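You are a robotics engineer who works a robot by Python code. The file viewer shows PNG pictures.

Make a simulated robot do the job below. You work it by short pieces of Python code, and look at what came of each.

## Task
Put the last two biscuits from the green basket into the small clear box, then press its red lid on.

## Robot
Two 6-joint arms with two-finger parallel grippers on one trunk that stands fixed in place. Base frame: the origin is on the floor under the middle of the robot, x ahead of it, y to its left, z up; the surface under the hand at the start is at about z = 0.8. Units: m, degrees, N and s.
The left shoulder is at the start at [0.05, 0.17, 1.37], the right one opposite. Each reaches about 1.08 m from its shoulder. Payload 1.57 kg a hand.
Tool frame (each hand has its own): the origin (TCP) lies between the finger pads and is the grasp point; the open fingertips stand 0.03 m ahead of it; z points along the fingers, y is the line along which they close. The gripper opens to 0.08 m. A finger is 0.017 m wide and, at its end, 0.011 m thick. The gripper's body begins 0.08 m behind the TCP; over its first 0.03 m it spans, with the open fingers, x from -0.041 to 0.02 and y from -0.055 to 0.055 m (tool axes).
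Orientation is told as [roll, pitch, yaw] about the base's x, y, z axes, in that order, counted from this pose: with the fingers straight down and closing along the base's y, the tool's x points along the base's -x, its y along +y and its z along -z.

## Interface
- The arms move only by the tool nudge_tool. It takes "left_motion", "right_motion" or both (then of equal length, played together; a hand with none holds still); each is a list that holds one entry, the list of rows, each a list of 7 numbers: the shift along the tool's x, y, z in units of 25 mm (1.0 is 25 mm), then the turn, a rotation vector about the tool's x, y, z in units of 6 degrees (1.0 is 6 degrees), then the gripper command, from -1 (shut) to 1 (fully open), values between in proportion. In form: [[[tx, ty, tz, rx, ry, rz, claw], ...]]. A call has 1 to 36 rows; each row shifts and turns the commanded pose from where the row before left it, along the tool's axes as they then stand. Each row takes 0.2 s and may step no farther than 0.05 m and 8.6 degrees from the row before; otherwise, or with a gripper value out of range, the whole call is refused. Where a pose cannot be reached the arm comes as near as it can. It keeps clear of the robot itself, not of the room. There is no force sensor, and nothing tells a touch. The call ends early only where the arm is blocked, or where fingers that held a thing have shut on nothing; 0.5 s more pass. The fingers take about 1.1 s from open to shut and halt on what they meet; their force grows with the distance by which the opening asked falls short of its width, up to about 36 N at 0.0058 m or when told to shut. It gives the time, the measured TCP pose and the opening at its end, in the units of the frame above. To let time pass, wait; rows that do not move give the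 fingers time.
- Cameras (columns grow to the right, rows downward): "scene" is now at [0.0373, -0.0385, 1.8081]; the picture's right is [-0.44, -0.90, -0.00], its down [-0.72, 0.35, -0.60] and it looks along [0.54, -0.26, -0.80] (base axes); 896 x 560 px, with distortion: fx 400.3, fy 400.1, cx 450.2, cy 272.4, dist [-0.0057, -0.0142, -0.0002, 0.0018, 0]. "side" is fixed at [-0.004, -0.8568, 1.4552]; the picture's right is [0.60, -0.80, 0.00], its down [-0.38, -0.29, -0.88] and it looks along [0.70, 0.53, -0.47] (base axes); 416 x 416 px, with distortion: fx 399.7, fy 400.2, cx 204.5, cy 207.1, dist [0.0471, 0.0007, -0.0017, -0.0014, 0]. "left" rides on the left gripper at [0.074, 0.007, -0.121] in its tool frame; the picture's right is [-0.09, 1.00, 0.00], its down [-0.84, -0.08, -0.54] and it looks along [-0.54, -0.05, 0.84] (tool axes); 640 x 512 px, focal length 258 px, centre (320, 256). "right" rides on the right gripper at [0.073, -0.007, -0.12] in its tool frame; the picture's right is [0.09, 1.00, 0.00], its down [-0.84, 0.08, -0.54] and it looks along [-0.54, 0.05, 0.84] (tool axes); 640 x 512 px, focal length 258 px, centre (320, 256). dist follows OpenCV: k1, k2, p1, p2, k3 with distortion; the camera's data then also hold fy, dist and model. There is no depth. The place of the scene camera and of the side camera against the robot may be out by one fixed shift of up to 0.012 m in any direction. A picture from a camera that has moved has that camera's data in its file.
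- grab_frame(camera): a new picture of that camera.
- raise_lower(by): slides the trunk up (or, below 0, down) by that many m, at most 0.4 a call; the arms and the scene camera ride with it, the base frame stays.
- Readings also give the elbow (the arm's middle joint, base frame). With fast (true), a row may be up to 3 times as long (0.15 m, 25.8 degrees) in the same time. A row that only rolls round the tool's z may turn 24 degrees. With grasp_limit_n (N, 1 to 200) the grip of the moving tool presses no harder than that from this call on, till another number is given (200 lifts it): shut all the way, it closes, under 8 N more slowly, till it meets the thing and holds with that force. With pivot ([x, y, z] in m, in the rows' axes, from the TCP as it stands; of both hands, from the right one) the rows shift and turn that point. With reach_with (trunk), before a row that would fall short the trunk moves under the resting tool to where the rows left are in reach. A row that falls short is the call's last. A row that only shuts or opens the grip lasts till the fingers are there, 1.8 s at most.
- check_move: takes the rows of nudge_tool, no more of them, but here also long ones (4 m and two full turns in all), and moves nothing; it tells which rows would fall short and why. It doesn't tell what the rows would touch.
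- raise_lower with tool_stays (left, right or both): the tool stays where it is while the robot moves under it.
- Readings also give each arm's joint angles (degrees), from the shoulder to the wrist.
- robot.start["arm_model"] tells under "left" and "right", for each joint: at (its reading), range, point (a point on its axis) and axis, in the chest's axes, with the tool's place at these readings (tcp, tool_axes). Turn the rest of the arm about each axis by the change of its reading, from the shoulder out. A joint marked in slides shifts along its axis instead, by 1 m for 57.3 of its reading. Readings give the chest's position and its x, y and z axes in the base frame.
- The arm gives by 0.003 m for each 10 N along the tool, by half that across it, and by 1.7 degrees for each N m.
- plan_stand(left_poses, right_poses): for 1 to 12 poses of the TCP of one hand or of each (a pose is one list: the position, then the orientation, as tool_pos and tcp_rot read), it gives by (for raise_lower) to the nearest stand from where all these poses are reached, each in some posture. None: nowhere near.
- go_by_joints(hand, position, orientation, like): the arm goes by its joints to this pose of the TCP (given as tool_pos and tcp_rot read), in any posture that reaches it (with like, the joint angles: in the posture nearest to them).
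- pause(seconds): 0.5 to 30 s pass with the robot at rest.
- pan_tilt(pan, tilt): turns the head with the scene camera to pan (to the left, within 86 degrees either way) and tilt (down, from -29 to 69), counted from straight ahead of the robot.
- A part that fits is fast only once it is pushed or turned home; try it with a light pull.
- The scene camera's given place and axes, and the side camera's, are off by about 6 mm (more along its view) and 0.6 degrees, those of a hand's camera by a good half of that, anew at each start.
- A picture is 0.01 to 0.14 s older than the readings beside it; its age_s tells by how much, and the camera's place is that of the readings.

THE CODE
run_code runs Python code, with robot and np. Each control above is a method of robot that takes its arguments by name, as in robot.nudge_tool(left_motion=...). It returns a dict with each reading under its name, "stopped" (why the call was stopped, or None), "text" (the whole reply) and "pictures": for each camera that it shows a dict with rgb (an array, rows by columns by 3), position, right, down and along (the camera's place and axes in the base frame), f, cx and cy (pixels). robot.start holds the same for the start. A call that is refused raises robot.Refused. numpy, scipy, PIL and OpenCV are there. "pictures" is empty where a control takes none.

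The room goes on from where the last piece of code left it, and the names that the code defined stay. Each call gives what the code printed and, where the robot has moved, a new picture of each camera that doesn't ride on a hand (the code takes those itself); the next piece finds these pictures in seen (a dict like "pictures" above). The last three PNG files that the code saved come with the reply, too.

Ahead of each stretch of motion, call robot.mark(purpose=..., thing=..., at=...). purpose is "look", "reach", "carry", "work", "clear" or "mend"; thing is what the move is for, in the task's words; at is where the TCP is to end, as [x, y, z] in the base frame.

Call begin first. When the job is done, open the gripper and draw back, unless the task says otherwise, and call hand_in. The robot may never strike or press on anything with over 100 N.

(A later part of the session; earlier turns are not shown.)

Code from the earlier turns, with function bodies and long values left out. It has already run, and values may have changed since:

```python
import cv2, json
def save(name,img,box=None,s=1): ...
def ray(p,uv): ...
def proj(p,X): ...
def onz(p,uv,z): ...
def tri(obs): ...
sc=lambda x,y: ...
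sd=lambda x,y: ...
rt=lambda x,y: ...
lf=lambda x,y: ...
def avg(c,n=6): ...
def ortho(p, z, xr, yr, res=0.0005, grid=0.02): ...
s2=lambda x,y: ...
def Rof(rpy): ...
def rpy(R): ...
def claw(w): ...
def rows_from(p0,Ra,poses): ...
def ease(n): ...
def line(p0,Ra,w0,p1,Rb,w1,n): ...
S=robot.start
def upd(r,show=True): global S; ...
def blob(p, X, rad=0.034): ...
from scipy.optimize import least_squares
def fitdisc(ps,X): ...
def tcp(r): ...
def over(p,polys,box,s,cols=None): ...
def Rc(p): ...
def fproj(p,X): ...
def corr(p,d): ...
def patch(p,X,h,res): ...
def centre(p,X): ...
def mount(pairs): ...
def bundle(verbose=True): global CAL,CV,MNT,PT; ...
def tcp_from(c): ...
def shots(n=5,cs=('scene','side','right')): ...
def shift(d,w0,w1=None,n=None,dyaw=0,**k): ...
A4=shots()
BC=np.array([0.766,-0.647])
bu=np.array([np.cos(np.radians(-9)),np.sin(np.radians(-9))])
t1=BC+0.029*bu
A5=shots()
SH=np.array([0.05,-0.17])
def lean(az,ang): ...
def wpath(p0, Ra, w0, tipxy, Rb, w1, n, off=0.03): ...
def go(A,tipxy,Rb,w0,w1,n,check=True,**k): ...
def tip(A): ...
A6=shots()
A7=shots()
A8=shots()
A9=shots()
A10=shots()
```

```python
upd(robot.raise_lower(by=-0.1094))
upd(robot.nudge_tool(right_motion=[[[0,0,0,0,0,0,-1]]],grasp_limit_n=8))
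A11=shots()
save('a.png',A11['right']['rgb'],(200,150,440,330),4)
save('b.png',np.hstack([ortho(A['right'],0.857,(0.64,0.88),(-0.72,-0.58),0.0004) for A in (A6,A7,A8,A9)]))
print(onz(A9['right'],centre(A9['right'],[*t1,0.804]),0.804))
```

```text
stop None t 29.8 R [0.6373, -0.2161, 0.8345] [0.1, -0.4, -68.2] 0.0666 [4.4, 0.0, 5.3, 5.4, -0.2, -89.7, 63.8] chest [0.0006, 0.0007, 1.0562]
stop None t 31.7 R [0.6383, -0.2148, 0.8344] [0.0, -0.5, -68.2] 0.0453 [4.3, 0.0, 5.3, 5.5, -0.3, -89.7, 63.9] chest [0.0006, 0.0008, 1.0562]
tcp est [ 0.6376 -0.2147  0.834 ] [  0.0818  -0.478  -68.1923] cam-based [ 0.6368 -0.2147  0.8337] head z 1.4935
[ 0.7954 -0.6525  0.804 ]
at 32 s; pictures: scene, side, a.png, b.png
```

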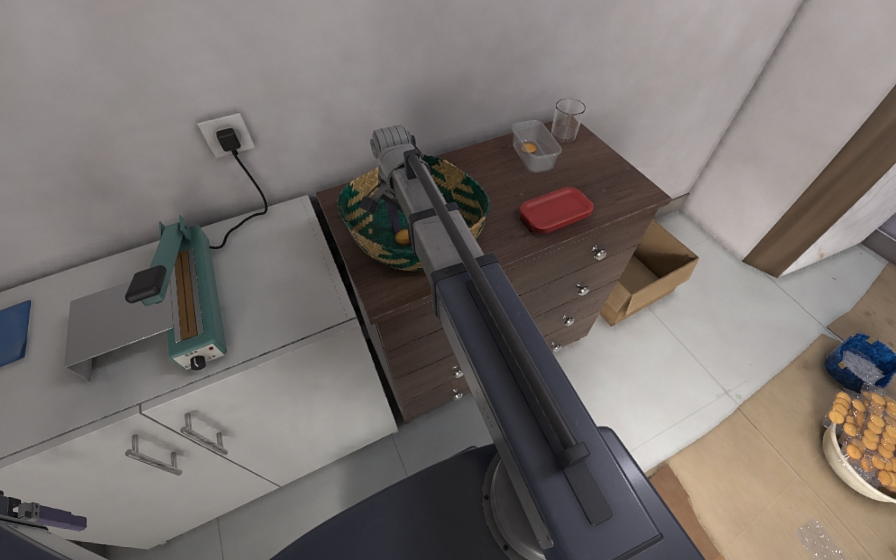

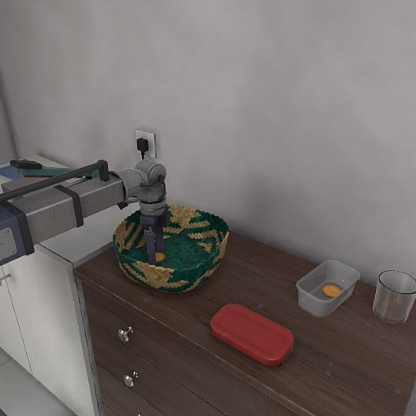

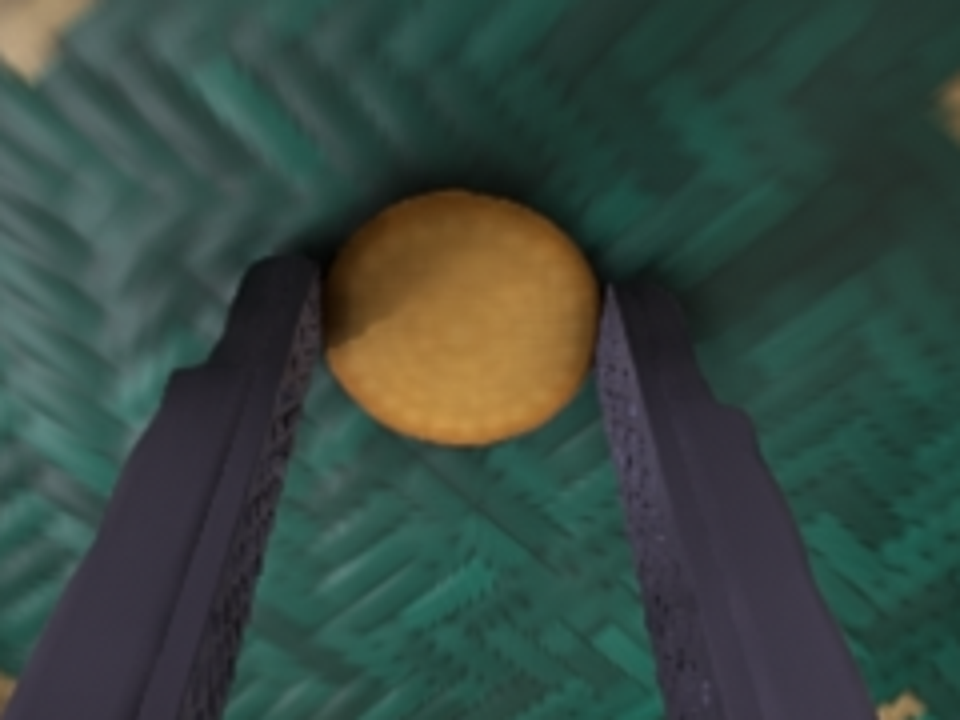

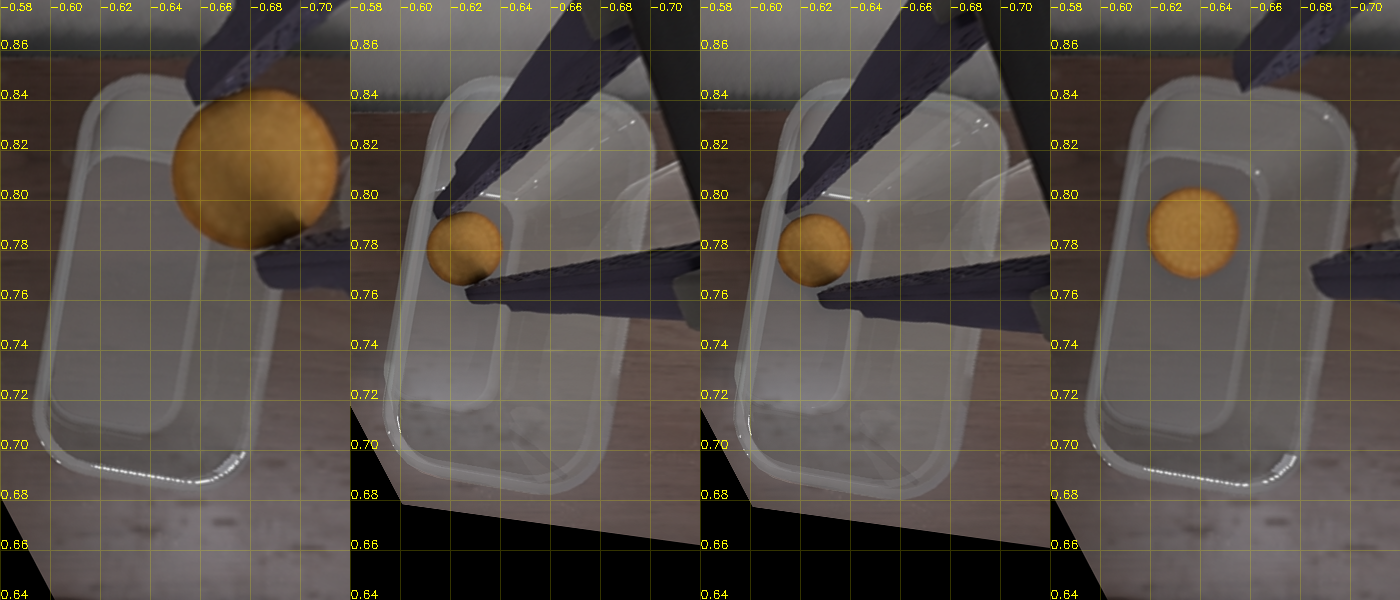

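```python
t2=BC-0.029*bu
robot.mark(purpose='carry',thing='second biscuit',at=[*map(float,t2),0.835])
upd(robot.raise_lower(by=0.109))
assert 0.04<S['right_width']<0.05
A12=shots()
go(A12,t2,Rof([0,0,-67]),0,0,17)
A13=shots();print('tip',tip(A13),t2)
save('a.png',A13['right']['rgb'],None,2)
```

```text
stop None t 33.6 R [0.6381, -0.2165, 0.9441] [0.0, -0.5, -68.2] 0.0451 [4.4, 0.0, 5.3, 5.5, -0.3, -89.7, 63.9] chest [0.0002, 0.0003, 1.1645]
tcp est [ 0.6373 -0.2164  0.9433] [  0.0549  -0.5716 -68.1979] cam-based [ 0.6366 -0.2163  0.9424] head z 1.6025
stop None t 36.5 R [0.7171, -0.5583, 0.9444] [0.2, 0.2, -67.3] 0.0451 [30.3, 0.0, 10.6, 10.7, 0.2, -90.0, 36.9] chest [-0.0004, -0.0008, 1.163]
time: 36.5
left_tool_pos: [0.3202, 0.4783, 0.9432]
left_tcp_rot: [0.0, 0.1, 0.1]
left_width: 0.08
left_joint angles: [48.9, 0.0, 0.1, 0.5, 0.0, -90.0, -48.9]
left_elbow: [0.2542, 0.4042, 1.1633]
right_tool_pos: [0.7171, -0.5583, 0.9444]
right_tcp_rot: [0.2, 0.2, -67.3]
right_width: 0.0451
right_joint angles: [30.3, 0.0, 10.6, 10.7, 0.2, -90.0, 36.9]
right_elbow: [0.6299, -0.5071, 1.1641]
right hand out of reach, approached as far as the arm can: row 13 (row 13: the arm can't take that pose from this posture; short by 0.03 m and 0.0 degrees)
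right joints allow a turn about the tool's z of: [130.0, -210.0]
trunk travel left (down, up): [-0.669, 0.301]
chest position: [-0.0004, -0.0008, 1.163]
chest axes: [[1.0, 0.0001, -0.0003], [-0.0001, 1.0, 0.0002], [0.0003, -0.0002, 1.0]]
head pan, tilt: [-26.1, 53.0]
tcp est [ 0.7167 -0.5587  0.9426] [  0.1792   0.1181 -67.2711] cam-based [ 0.7163 -0.559   0.9408] head z 1.602
tip [ 0.7168 -0.5586  0.9126] [ 0.7374 -0.6425]
at 36 s; pictures: scene, side, a.png
```

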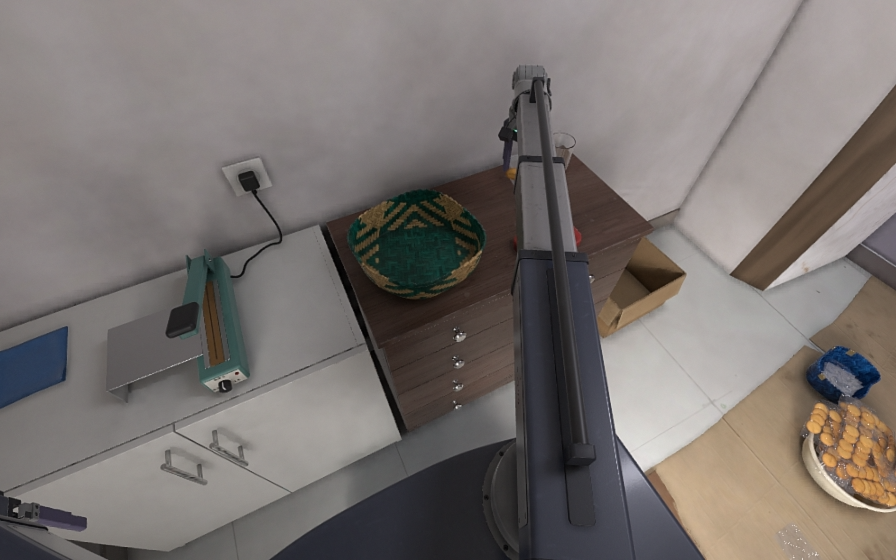

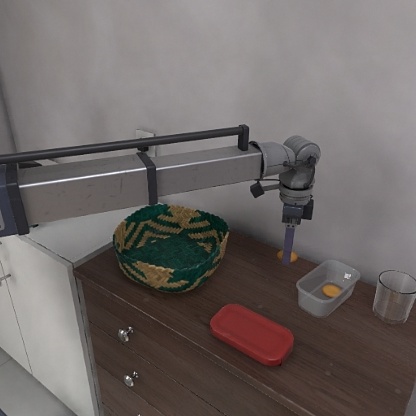

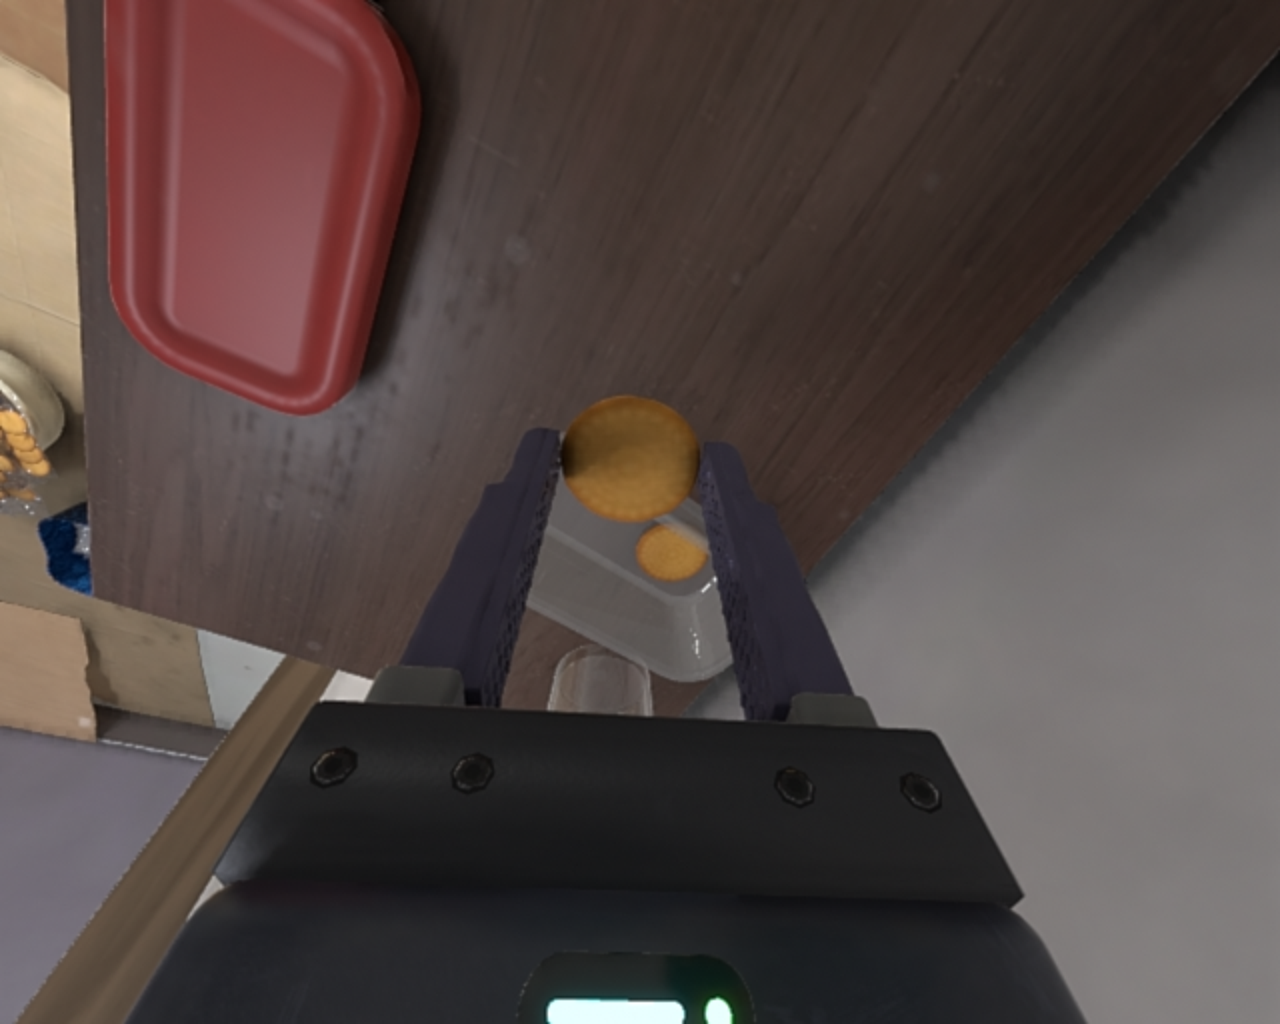

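```python
import re,time
def short(t,rv=(0,0,0)):
    s=robot.check_move(right_motion=[[[*map(float,np.array(t)/0.025),*map(float,np.array(rv)/6),-1]]])['text']
    m=re.search(r'short by ([0-9.]+) m',s);return float(m.group(1)) if m else 0.
def zoff(R,h=(0,0,0)):
    # height error of the commanded pose after a nominally level shift h
    out=[]
    for sg in (1,-1):
        lo,hi=0.04,0.06
        for _ in range(7):
            m=(lo+hi)/2
            if short(R.T@(np.array(h)+[0,0,sg*m]))>0.0505: hi=m
            else: lo=m
        out.append((lo+hi)/2)
    return (out[1]-out[0])/2,np.mean(out)
t0=time.time()
R=A13['R']
for h in [(0,0,0),(-0.25,0,0),(0,0.4,0)]: print(h,zoff(R,h),time.time()-t0)
print([(d,short(R.T@np.array([0,0,d/1000]))) for d in (-8,-6,-5,-4,-3,-2,2,3,4,5,6,8)])
```

```text
(0, 0, 0) (0.00023437500000000194, np.float64(0.05046875)) 3.445849895477295
(-0.25, 0, 0) (0.0, np.float64(0.040078125000000006)) 11.623414278030396
(0, 0.4, 0) (0.0, np.float64(0.040078125000000006)) 22.369223833084106
[(-8, 0.008), (-6, 0.006), (-5, 0.005), (-4, 0.004), (-3, 0.0), (-2, 0.0), (2, 0.0), (3, 0.003), (4, 0.004), (5, 0.005), (6, 0.006), (8, 0.008)]
at 36 s; pictures: scene, side
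```

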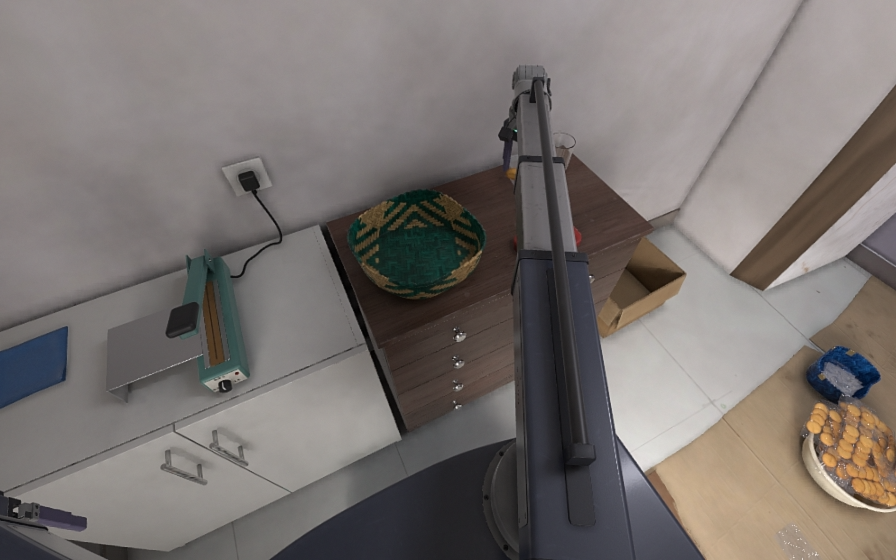

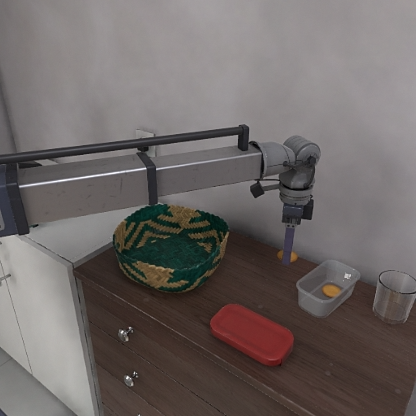

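```python
def ok(rows): return 'every row' in robot.check_move(right_motion=[rows])['text']
def zerr(rows,Rend):
    out=[]
    for sg in (1,-1):
        lo,hi=0,0.0064
        for _ in range(5):
            m=(lo+hi)/2
            if ok(rows+[[*map(float,Rend.T@np.array([0,0,sg*m])/0.025),0,0,0,rows[-1][6] if rows else -1]]): lo=m
            else: hi=m
        out.append((lo+hi)/2)
    return (out[1]-out[0])/2
def plan(p,R,po):
    rows=rows_from(p,R,po)
    cum=np.cumsum([np.linalg.norm(r[:3]) for r in rows]);cum=cum/max(cum[-1],1e-9)
    mk=lambda e:rows_from(p,R,[(q-[0,0,e*s],Q,w) for (q,Q,w),s in zip(po,cum)])
    for e0 in (0,0.003,-0.003):
        if ok(mk(e0)): break
    else: raise Exception(robot.check_move(right_motion=[rows])['text'])
    e=e0+zerr(mk(e0),po[-1][1]);print('z drift',round(e,4))
    rows=mk(e);assert ok(rows);return rows
def run(rows,**k):
    r=upd(robot.nudge_tool(right_motion=[rows],**k))
    if 'reach' in r['text']: print(r['text'])
    return r
def go(A,tipxy,Rb,w0,w1,n,**k):
    p,R=(A['p'],A['R']) if isinstance(A,dict) else A
    return run(plan(p,R,wpath(p,R,w0,tipxy,Rb,w1,n)),**k)
for h in [(-0.25,0,0),(0,0.4,0)]:
    print(h,zerr([[*map(float,A13['R'].T@np.array(h)/0.025),0,0,0,-1]],A13['R']))
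go(A13,t2,Rof([0,0,-67]),0,0,5)
A14=shots();print('tip',tip(A14),t2,zerr([],A14['R']))
save('a.png',A14['right']['rgb'],None,2)
```

```text
(-0.25, 0, 0) 0.0002999999999999999
(0, 0.4, 0) 0.0008999999999999998
z drift -0.0003
stop None t 37.9 R [0.7381, -0.6419, 0.943] [0.2, 0.1, -67.4] 0.0451 [34.5, 0.0, 12.3, 12.5, 0.2, -90.0, 32.8] chest [-0.0004, -0.0009, 1.163]
tcp est [ 0.738  -0.6414  0.9419] [  0.2074   0.1048 -67.3476] cam-based [ 0.7379 -0.6409  0.9409] head z 1.602
tip [ 0.7381 -0.6413  0.9119] [ 0.7374 -0.6425] 0.0002999999999999999
at 38 s; pictures: scene, side, a.png
```

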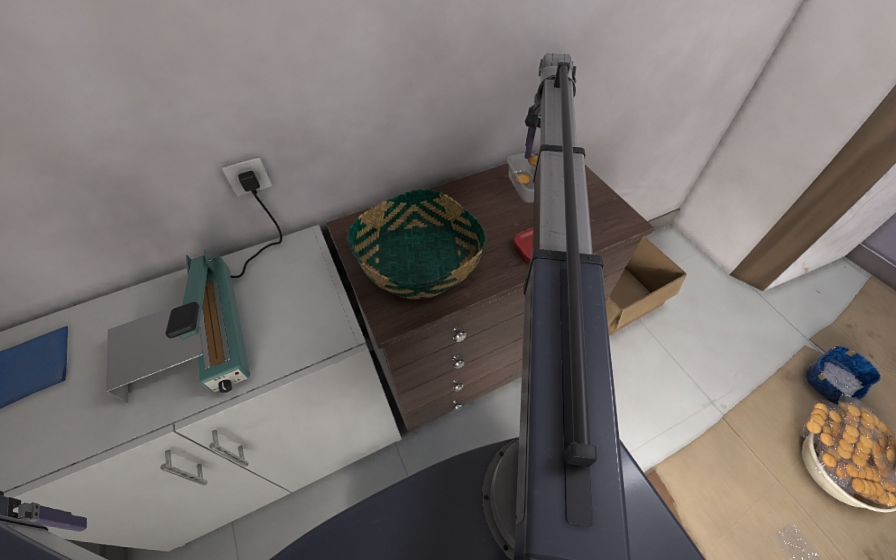

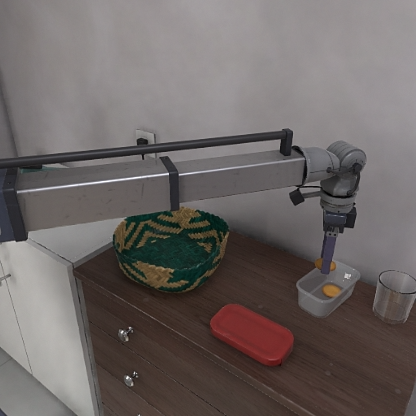

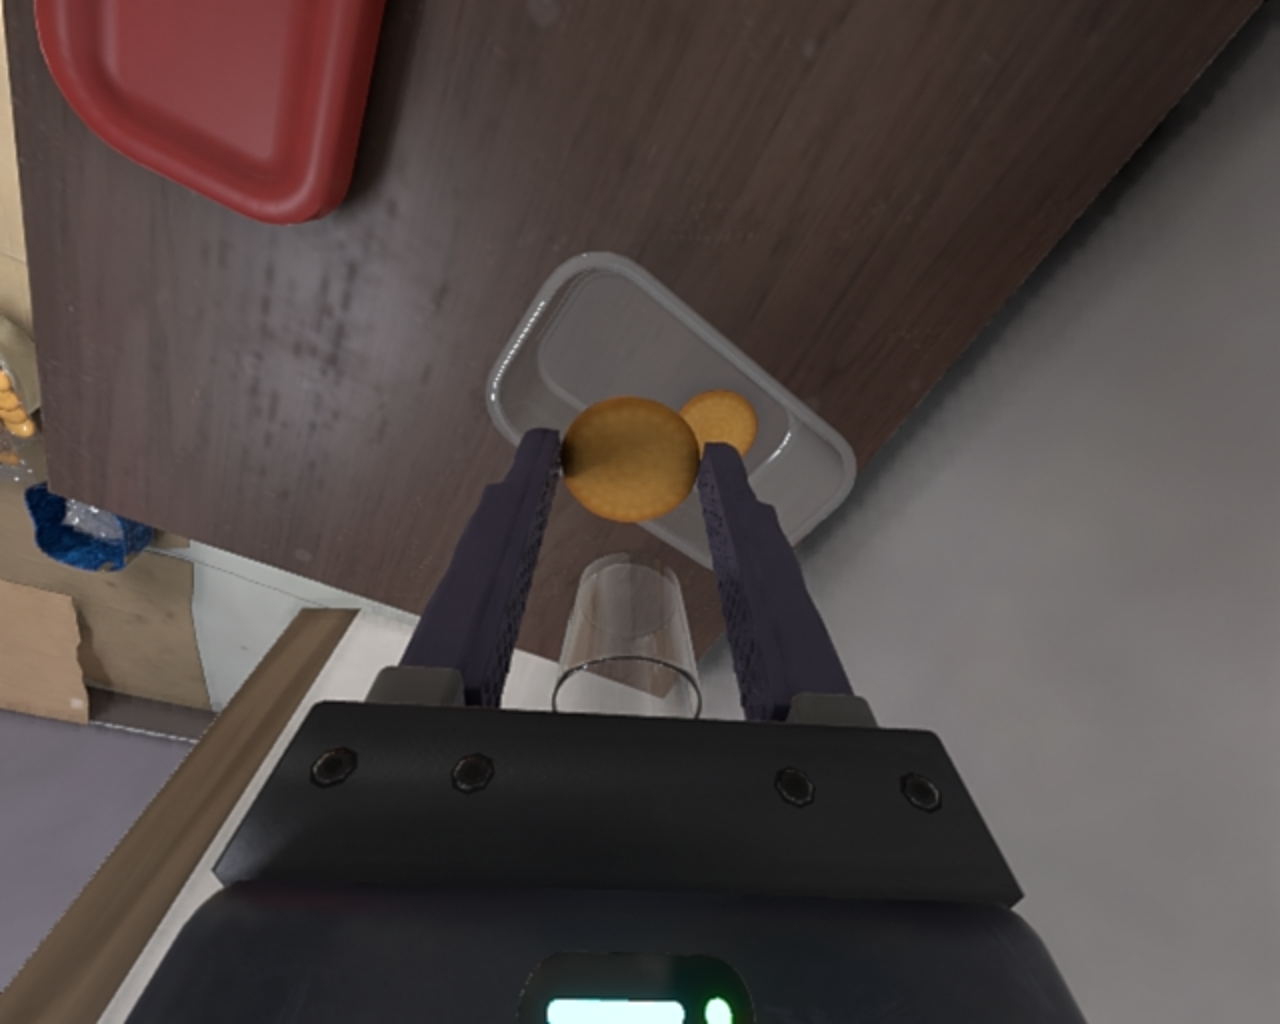

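```python
r=upd(robot.raise_lower(by=-0.1075))
A15=shots();print('tip',tip(A15))
save('a.png',A15['right']['rgb'],(120,60,520,380),2.5)
assert r['stopped'] is None
robot.mark(purpose='clear',thing='second biscuit',at=[*map(float,t2),0.91])
upd(robot.nudge_tool(right_motion=[[[0,0,0,0,0,0,claw(0.052)]]]))
assert S['right_width']>0.049
upd(robot.raise_lower(by=0.072))
A16=shots()
save('b.png',A16['right']['rgb'],None,2)
```

```text
stop None t 39.7 R [0.7375, -0.6427, 0.8364] [0.3, 0.1, -66.7] 0.0449 [34.5, 0.0, 12.4, 12.5, 0.2, -90.0, 32.3] chest [0.0007, -0.0012, 1.0566]
tcp est [ 0.7386 -0.6418  0.8354] [  0.2182   0.0614 -66.7211] cam-based [ 0.7397 -0.6409  0.8345] head z 1.4949
tip [ 0.7387 -0.6417  0.8054]
stop None t 40.4 R [0.737, -0.6427, 0.8364] [0.3, 0.1, -66.7] 0.0519 [34.5, 0.0, 12.3, 12.5, 0.2, -90.0, 32.3] chest [0.0007, -0.0012, 1.0566]
stop None t 41.8 R [0.7371, -0.6418, 0.9077] [0.3, 0.1, -66.7] 0.0519 [34.5, 0.0, 12.3, 12.5, 0.2, -90.0, 32.3] chest [0.0001, -0.0006, 1.1268]
tcp est [ 0.7376 -0.6414  0.9076] [  0.1941   0.0566 -66.7599] cam-based [ 0.7381 -0.6411  0.9076] head z 1.5667
at 42 s; pictures: scene, side, a.png, b.png
```

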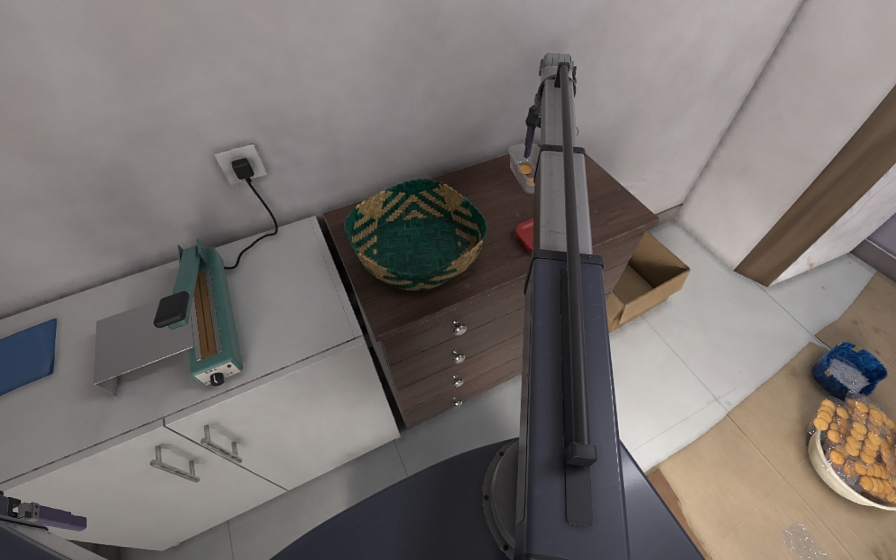

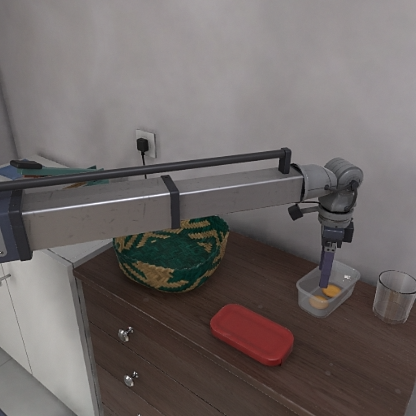

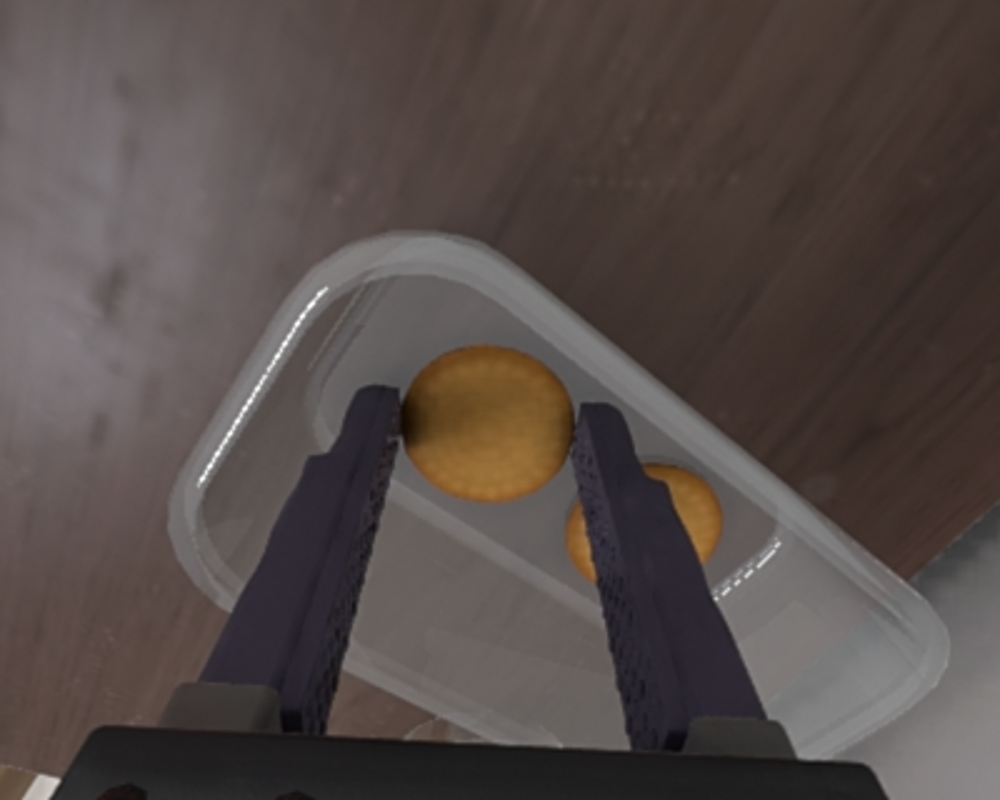

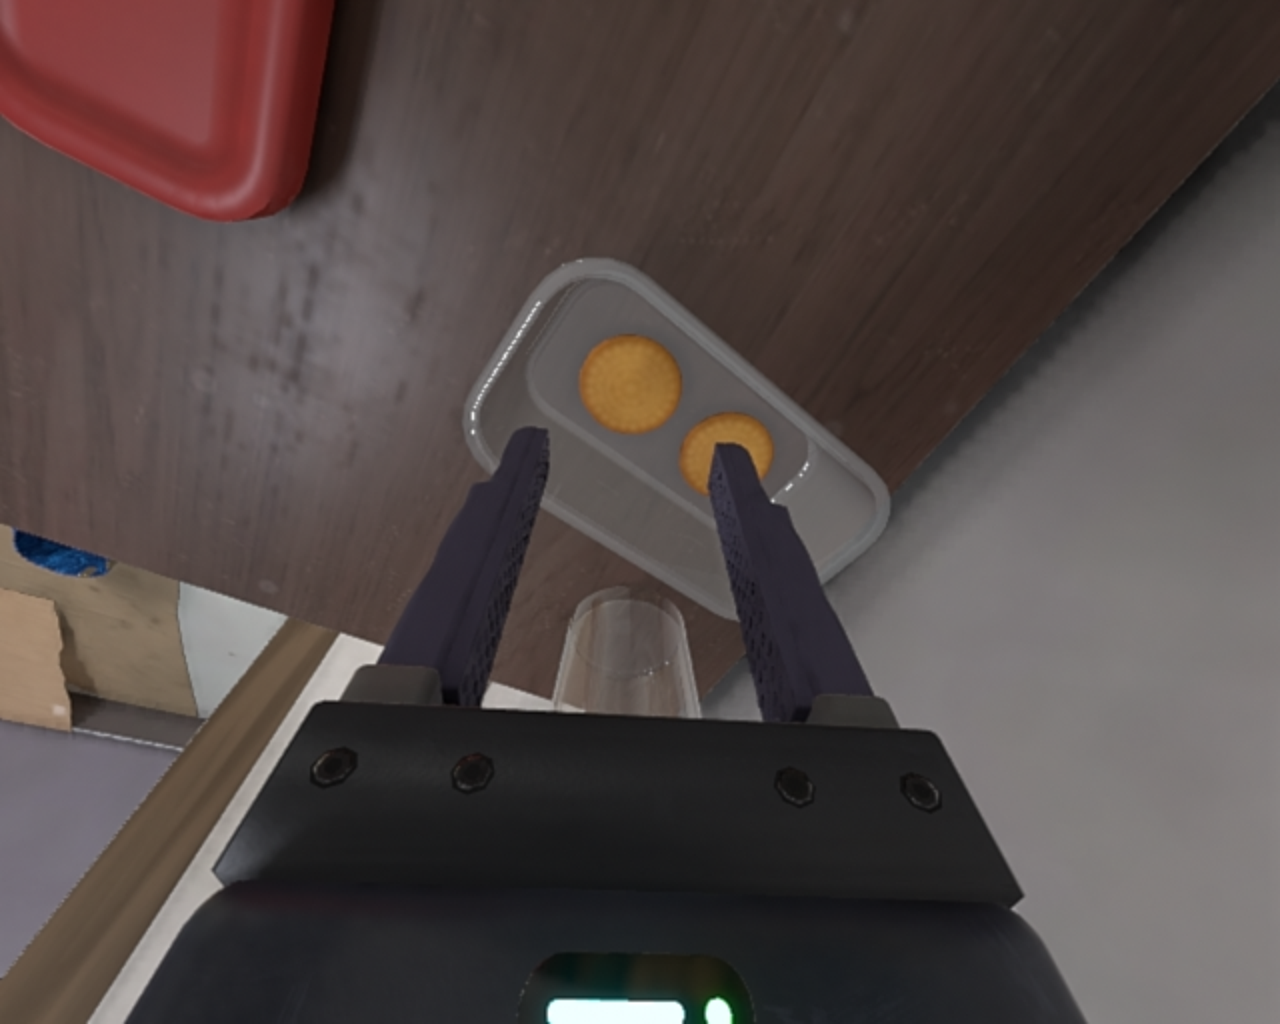

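```python
from scipy.spatial import ConvexHull
def rrect(a,b,r,n=8):
    pts=[]
    for k,(sx,sy) in enumerate([(1,1),(-1,1),(-1,-1),(1,-1)]):
        t=np.radians(90*k+np.linspace(0,90,n));pts+=list(np.stack([sx*(a-r)+r*np.cos(t),sy*(b-r)+r*np.sin(t)],1))
    return np.array(pts)
def ring(cx,cy,yaw,a,b,r,z,n=8):
    q=rrect(a,b,r,n);c,s=np.cos(yaw),np.sin(yaw)
    return np.stack([cx+c*q[:,0]-s*q[:,1],cy+s*q[:,0]+c*q[:,1],np.full(len(q),z)],1)
def hull_eq(p,X): return ConvexHull(fproj(p,X))
def sdist(p,X,U):
    e=hull_eq(p,X).equations;return (U@e[:,:2].T+e[:,2]).max(1)
def redness(p):
    im=p['rgb'].astype(np.float32);return (im[...,0]-0.5*(im[...,1]+im[...,2]))/(im.sum(2)/3+12)
def edges(p,X,img,rng=4,step=2.5,test=None):
    h=hull_eq(p,X);V=h.points[h.vertices];V=np.vstack([V,V[:1]]);c=V.mean(0);out=[];H,W=img.shape
    for a,b in zip(V[:-1],V[1:]):
        L=np.linalg.norm(b-a);n=np.array([b[1]-a[1],a[0]-b[0]])/L
        if n@(a-c)<0:n=-n
        m=max(1,int(min(L,600)/step))
        for t in (np.arange(m)+.5)/m:
            q=a+(b-a)*t;ds=np.arange(-rng,rng+.01,.25);uv=(q+np.outer(ds,n)).astype(np.float32)
            if uv.min()<1 or uv[:,0].max()>W-2 or uv[:,1].max()>H-2: continue
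            v=cv2.remap(img,uv[:,0][None],uv[:,1][None],cv2.INTER_CUBIC)[0]
            k=test(v,uv)
            if k is not None: out.append(q+n*np.interp(k,np.arange(len(ds)),ds))
    return np.array(out).reshape(-1,2)
def red_edges(p,X,rng=4):
    im=p['rgb'].astype(np.float32);rn=redness(p);img=im[...,0]-0.62*(im[...,1]+im[...,2])
    def test(v,uv):
        i,o=uv[0].round().astype(int),uv[-1].round().astype(int)
        if rn[i[1],i[0]]<0.55 or rn[o[1],o[0]]>0.42: return None
        c=im[o[1],o[0]]
        if c[2]>c[0]+2 and c[2]>c[1]+7: return None
        g=-np.gradient(v);k=np.argmax(g)
        if k<2 or k>len(v)-3: return None
        w=np.clip(g[k-2:k+3],0,None);return float(w@np.arange(k-2,k+3)/w.sum())
    return edges(p,X,img,rng,test=test)
ZT=0.7977
def lidpts(q): return np.vstack([ring(*q[:6],q[6]),ring(*q[:6],q[7])])
LV=[CV['r0'],CV['r1'],CV['r2'],A13['right'],A14['right'],A16['right'],CV['s2'],A4['scene'],A10['scene'],CV['d']]
q=np.array([0.552,-0.571,np.pi/2,0.086,0.05,0.028,0.816,0.80])
for it in range(3):
    E=[red_edges(p,lidpts(q),5 if it==0 else 3) for p in LV]
    def f(x):
        D=x[8:].reshape(-1,2)
        return np.concatenate([sdist(p,lidpts(x[:8]),U+d)/np.sqrt(max(len(U),30)/30)/0.3 for p,U,d in zip(LV,E,D)]+[x[8:]/0.6])
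    s=least_squares(f,np.r_[q,np.zeros(2*len(LV))],loss='soft_l1',x_scale=np.r_[[.001]*8,[1]*2*len(LV)]);q=s.x[:8]
    print(q,np.degrees(q[2]),[len(U) for U in E],np.std(s.fun))
print(s.x[8:]);LID0=q.copy()
cl=lambda X:np.vstack([X,X[:1]])
pol=[cl(ring(*q[:6],q[6])),cl(ring(*q[:6],q[7]))]
save('a.png',over(A13['right'],pol,(30,0,240,220),5));save('b.png',over(CV['d'],pol,(200,290,310,380),10))
B=avg('side',30);im=B['rgb'].astype(float);save('c.png',np.clip(255*(im/150)**.8,0,255),(200,295,305,375),12)
```

```text
[ 0.5508 -0.5704  1.5709  0.085   0.0485  0.0304  0.8232  0.809 ] 90.00843681015158 [106, 57, 4, 31, 42, 49, 69, 73, 69, 86] 1.719344356357959
[ 0.5511 -0.5705  1.5707  0.0846  0.0486  0.0302  0.8245  0.8099] 89.99690961857269 [98, 40, 37, 168, 81, 89, 63, 66, 63, 78] 1.1922915549763515
[ 0.5512 -0.5707  1.571   0.0844  0.0486  0.0299  0.8247  0.8102] 90.01281400352927 [98, 33, 38, 186, 78, 83, 66, 65, 65, 73] 1.2371336578957843
[-0.0579  0.5586  0.3283  0.5092  0.0312  0.6077  0.4214 -0.3311 -1.3634
 -1.8477 -0.7538  0.4329 -0.1939 -1.2054 -0.4482 -1.0772 -0.573  -0.9382
  0.5222 -1.0357]
at 42 s; pictures: a.png, b.png, c.png
```

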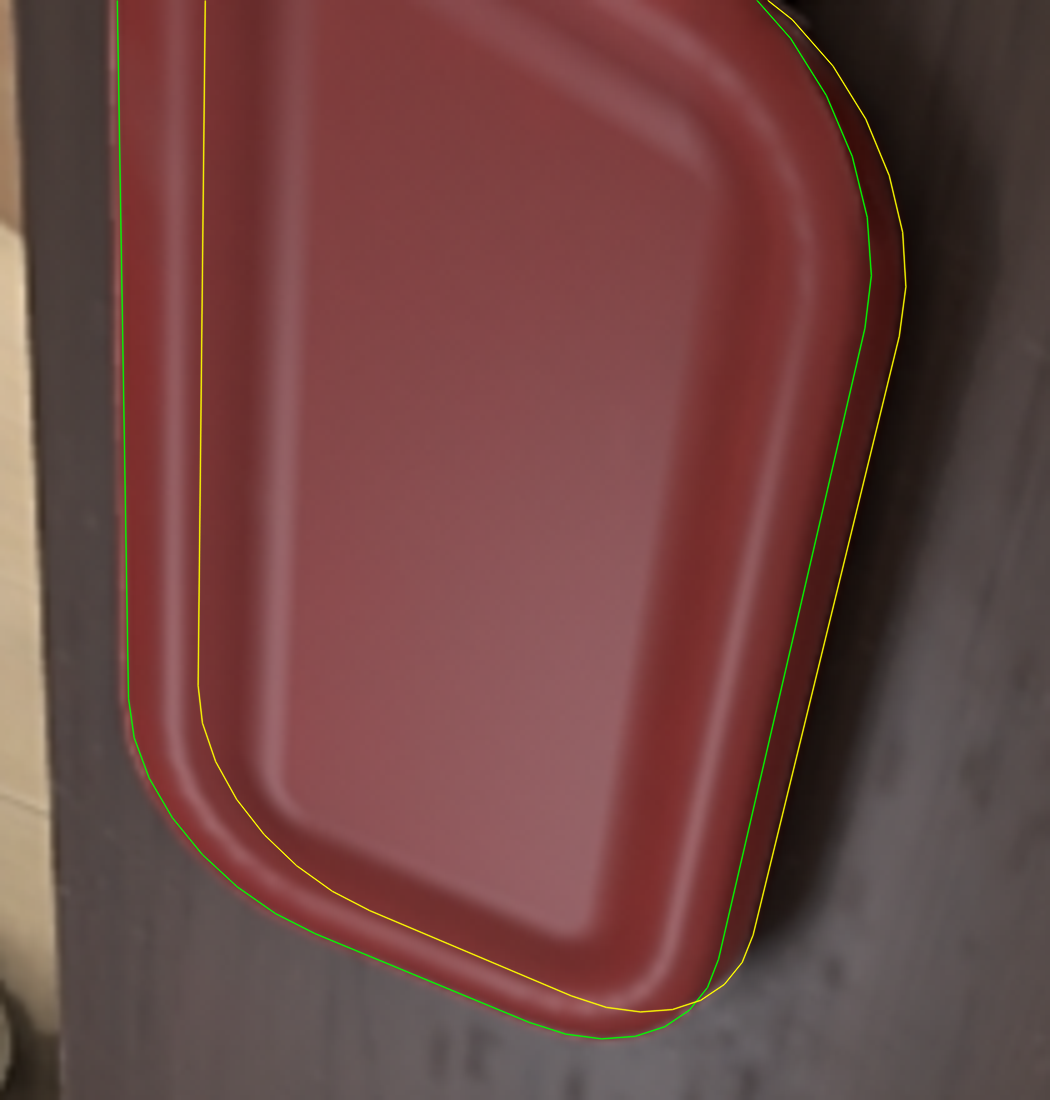

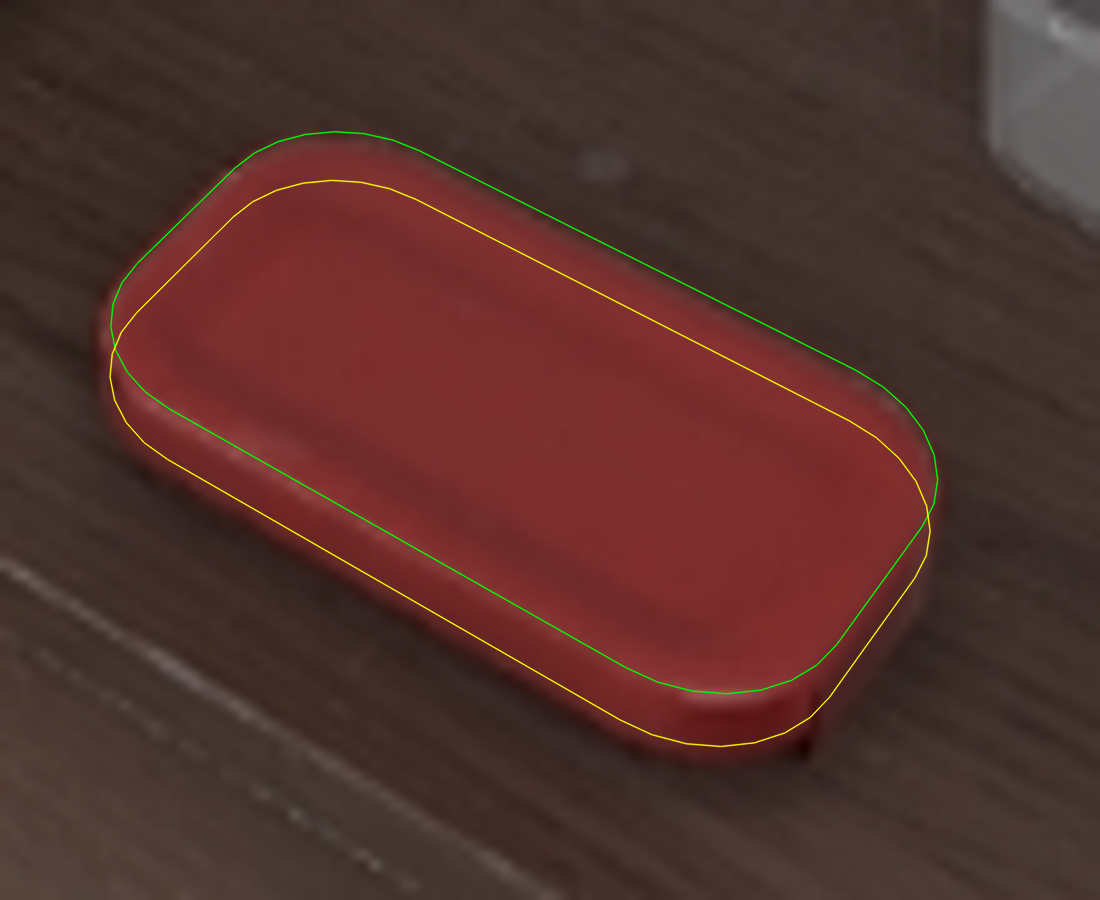

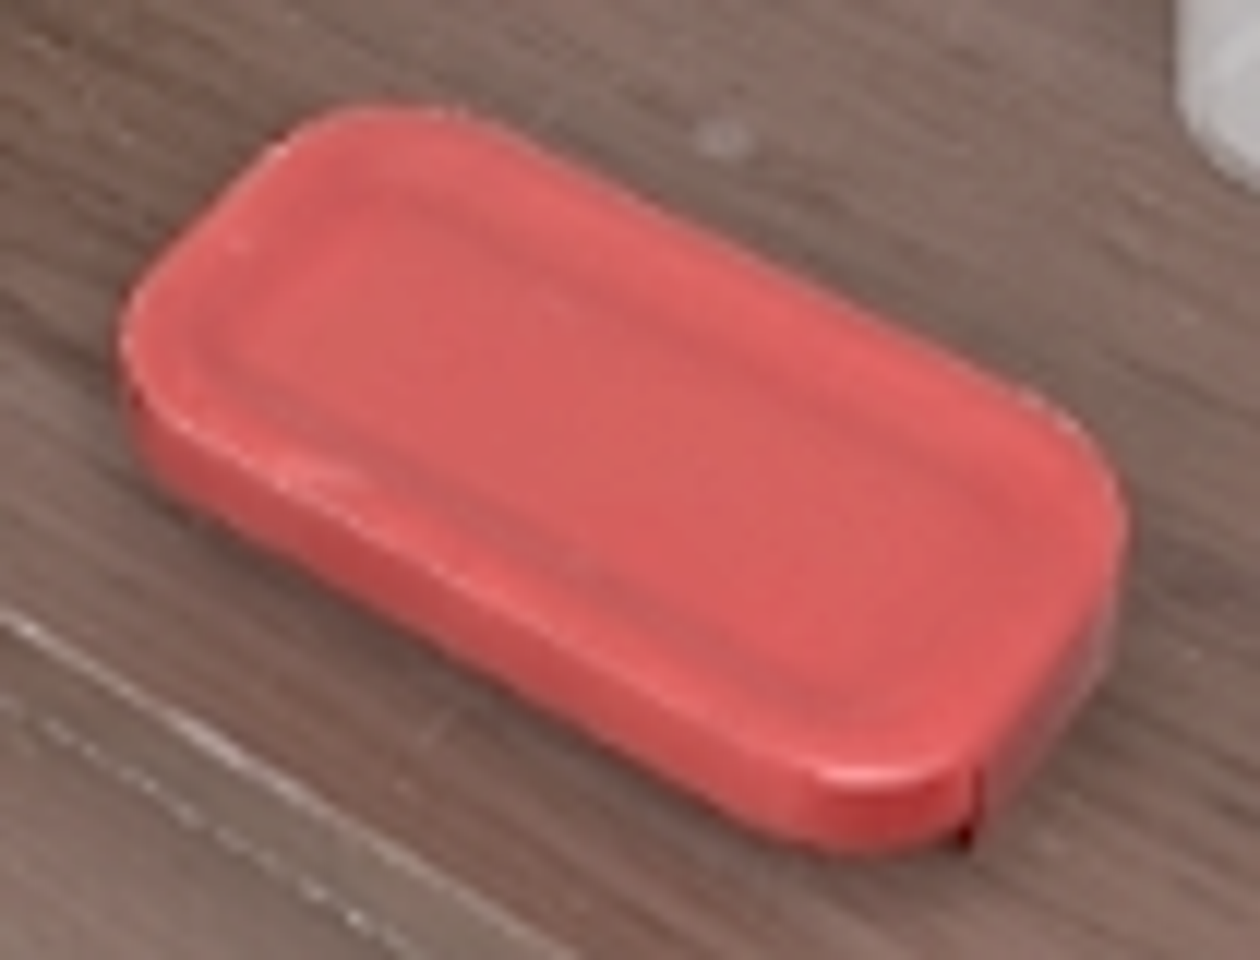

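```python
def rim_edges(p,X,rng=3):
    im=p['rgb'].astype(np.float32);g=im.mean(2);ch=(im[...,0]-im[...,1])/(g+5)
    img=-ch*300+g*0.6
    def test(v,uv):
        i,o=uv[0].round().astype(int),uv[-1].round().astype(int)
        ci,co=im[i[1],i[0]],im[o[1],o[0]]
        if ch[o[1],o[0]]<0.075 or ch[i[1],i[0]]>0.07 or co[2]>co[0]+1 or ci[2]>ci[0]+5: return None
        gr=-np.gradient(v);k=np.argmax(gr)
        if k<2 or k>len(v)-3 or gr[k]<2: return None
        w=np.clip(gr[k-2:k+3],0,None);return float(w@np.arange(k-2,k+3)/w.sum())
    return edges(p,X,img,rng,test=test)
BV=[CV['r0'],CV['r1'],A5['right'],A6['right'],A7['right'],A9['right'],A14['right'],A15['right'],A16['right']]
q=np.array([0.766,-0.647,np.radians(-9),0.081,0.045,0.026,0.858,0.854])
for it in range(3):
    E=[rim_edges(p,lidpts(q),4) for p in BV]
    def f(x):
        D=x[8:].reshape(-1,3)
        return np.concatenate([sdist(p,lidpts(x[:8])+d,U)/np.sqrt(max(len(U),30)/30)/0.3 for p,U,d in zip(BV,E,D)]+[x[8:]/0.0007])
    s=least_squares(f,np.r_[q,np.zeros(3*len(BV))],loss='cauchy',x_scale=.001);q=s.x[:8]
    print(q,np.degrees(q[2]),[len(U) for U in E],np.std(s.fun))
print(s.x[8:].reshape(-1,3));BOX=q.copy()
pol=[cl(ring(*q[:6],q[6])),cl(ring(*q[:6],q[7]))]
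save('a.png',over(A15['right'],pol,(170,130,520,380),4))
def gam(p,g=0.6,m=255):
    q=dict(p);q['rgb']=np.clip(255*(p['rgb']/m)**g,0,255).astype(np.uint8);return q
save('b.png',np.hstack([over(gam(CV['r1'],.6,180),[],(170,190,240,250),10),over(gam(A11['scene'],.6,180),[],(512,190,562,240),12)]))
print('knob',tri([(CV['r0'],rt(545,147)[1]),(CV['s2'],(320+966/3.5,80+642/3.5)),(CV['s1'],(570,317))]))
def Rh(az,side=1,pitch=0):
    a=np.radians(az);z=np.array([np.cos(a),np.sin(a),0]);x=side*np.array([-np.sin(a),np.cos(a),0]);return np.array([x,np.cross(z,x),z]).T
for side in (1,-1):
    for t,az in (((0.456,-0.66,0.816),-30),((0.735,-0.683,0.878),46),((0.735,-0.683,0.878),42),((0.72,-0.71,0.878),44)):
        R=Rh(az,side);p=np.array(t)-0.03*R[:,2]
        print(side,az,np.linalg.norm((p-0.22*R[:,2])[:2]-SH),robot.plan_stand(right_poses=[[*map(float,p),*map(float,rpy(R))]])['text'])
```

```text
[ 0.7663 -0.6477 -0.1686  0.0815  0.0453  0.0262  0.8576  0.8535] -9.659336290263118 [21, 45, 160, 168, 238, 202, 111, 204, 162] 1.113697676387696
[ 0.7662 -0.6475 -0.1686  0.0812  0.0452  0.026   0.858   0.8539] -9.661218071393671 [26, 44, 168, 168, 247, 205, 115, 203, 158] 0.9651548216619138
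[ 0.7662 -0.6475 -0.1686  0.0813  0.0452  0.0261  0.858   0.8539] -9.658424041350179 [24, 44, 168, 167, 242, 206, 115, 202, 166] 1.083834817875656
[[ 0.      0.0006  0.0025]
 [ 0.0004 -0.0002  0.0002]
 [-0.0002  0.0001  0.0005]
 [ 0.0008  0.0003 -0.0006]
 [ 0.0001 -0.     -0.0004]
 [-0.0002 -0.0004  0.    ]
 [-0.0002 -0.0015 -0.0004]
 [ 0.0001 -0.0002  0.0002]
 [-0.0006  0.0003  0.    ]]
knob (array([ 0.4579, -0.6741,  0.6914]), [0.0011, 0.0014, 0.0025])
1 -30 0.4112576358339854 by: None
1 46 0.8610947490866829 by: None
1 42 0.8438002712757562 by: None
1 44 0.8657822629913834 by: None
-1 -30 0.4112576358339854 by: None
-1 46 0.8610947490866829 by: None
-1 42 0.8438002712757562 by: None
-1 44 0.8657822629913834 by: None
at 42 s; pictures: scene, side, a.png, b.png
```

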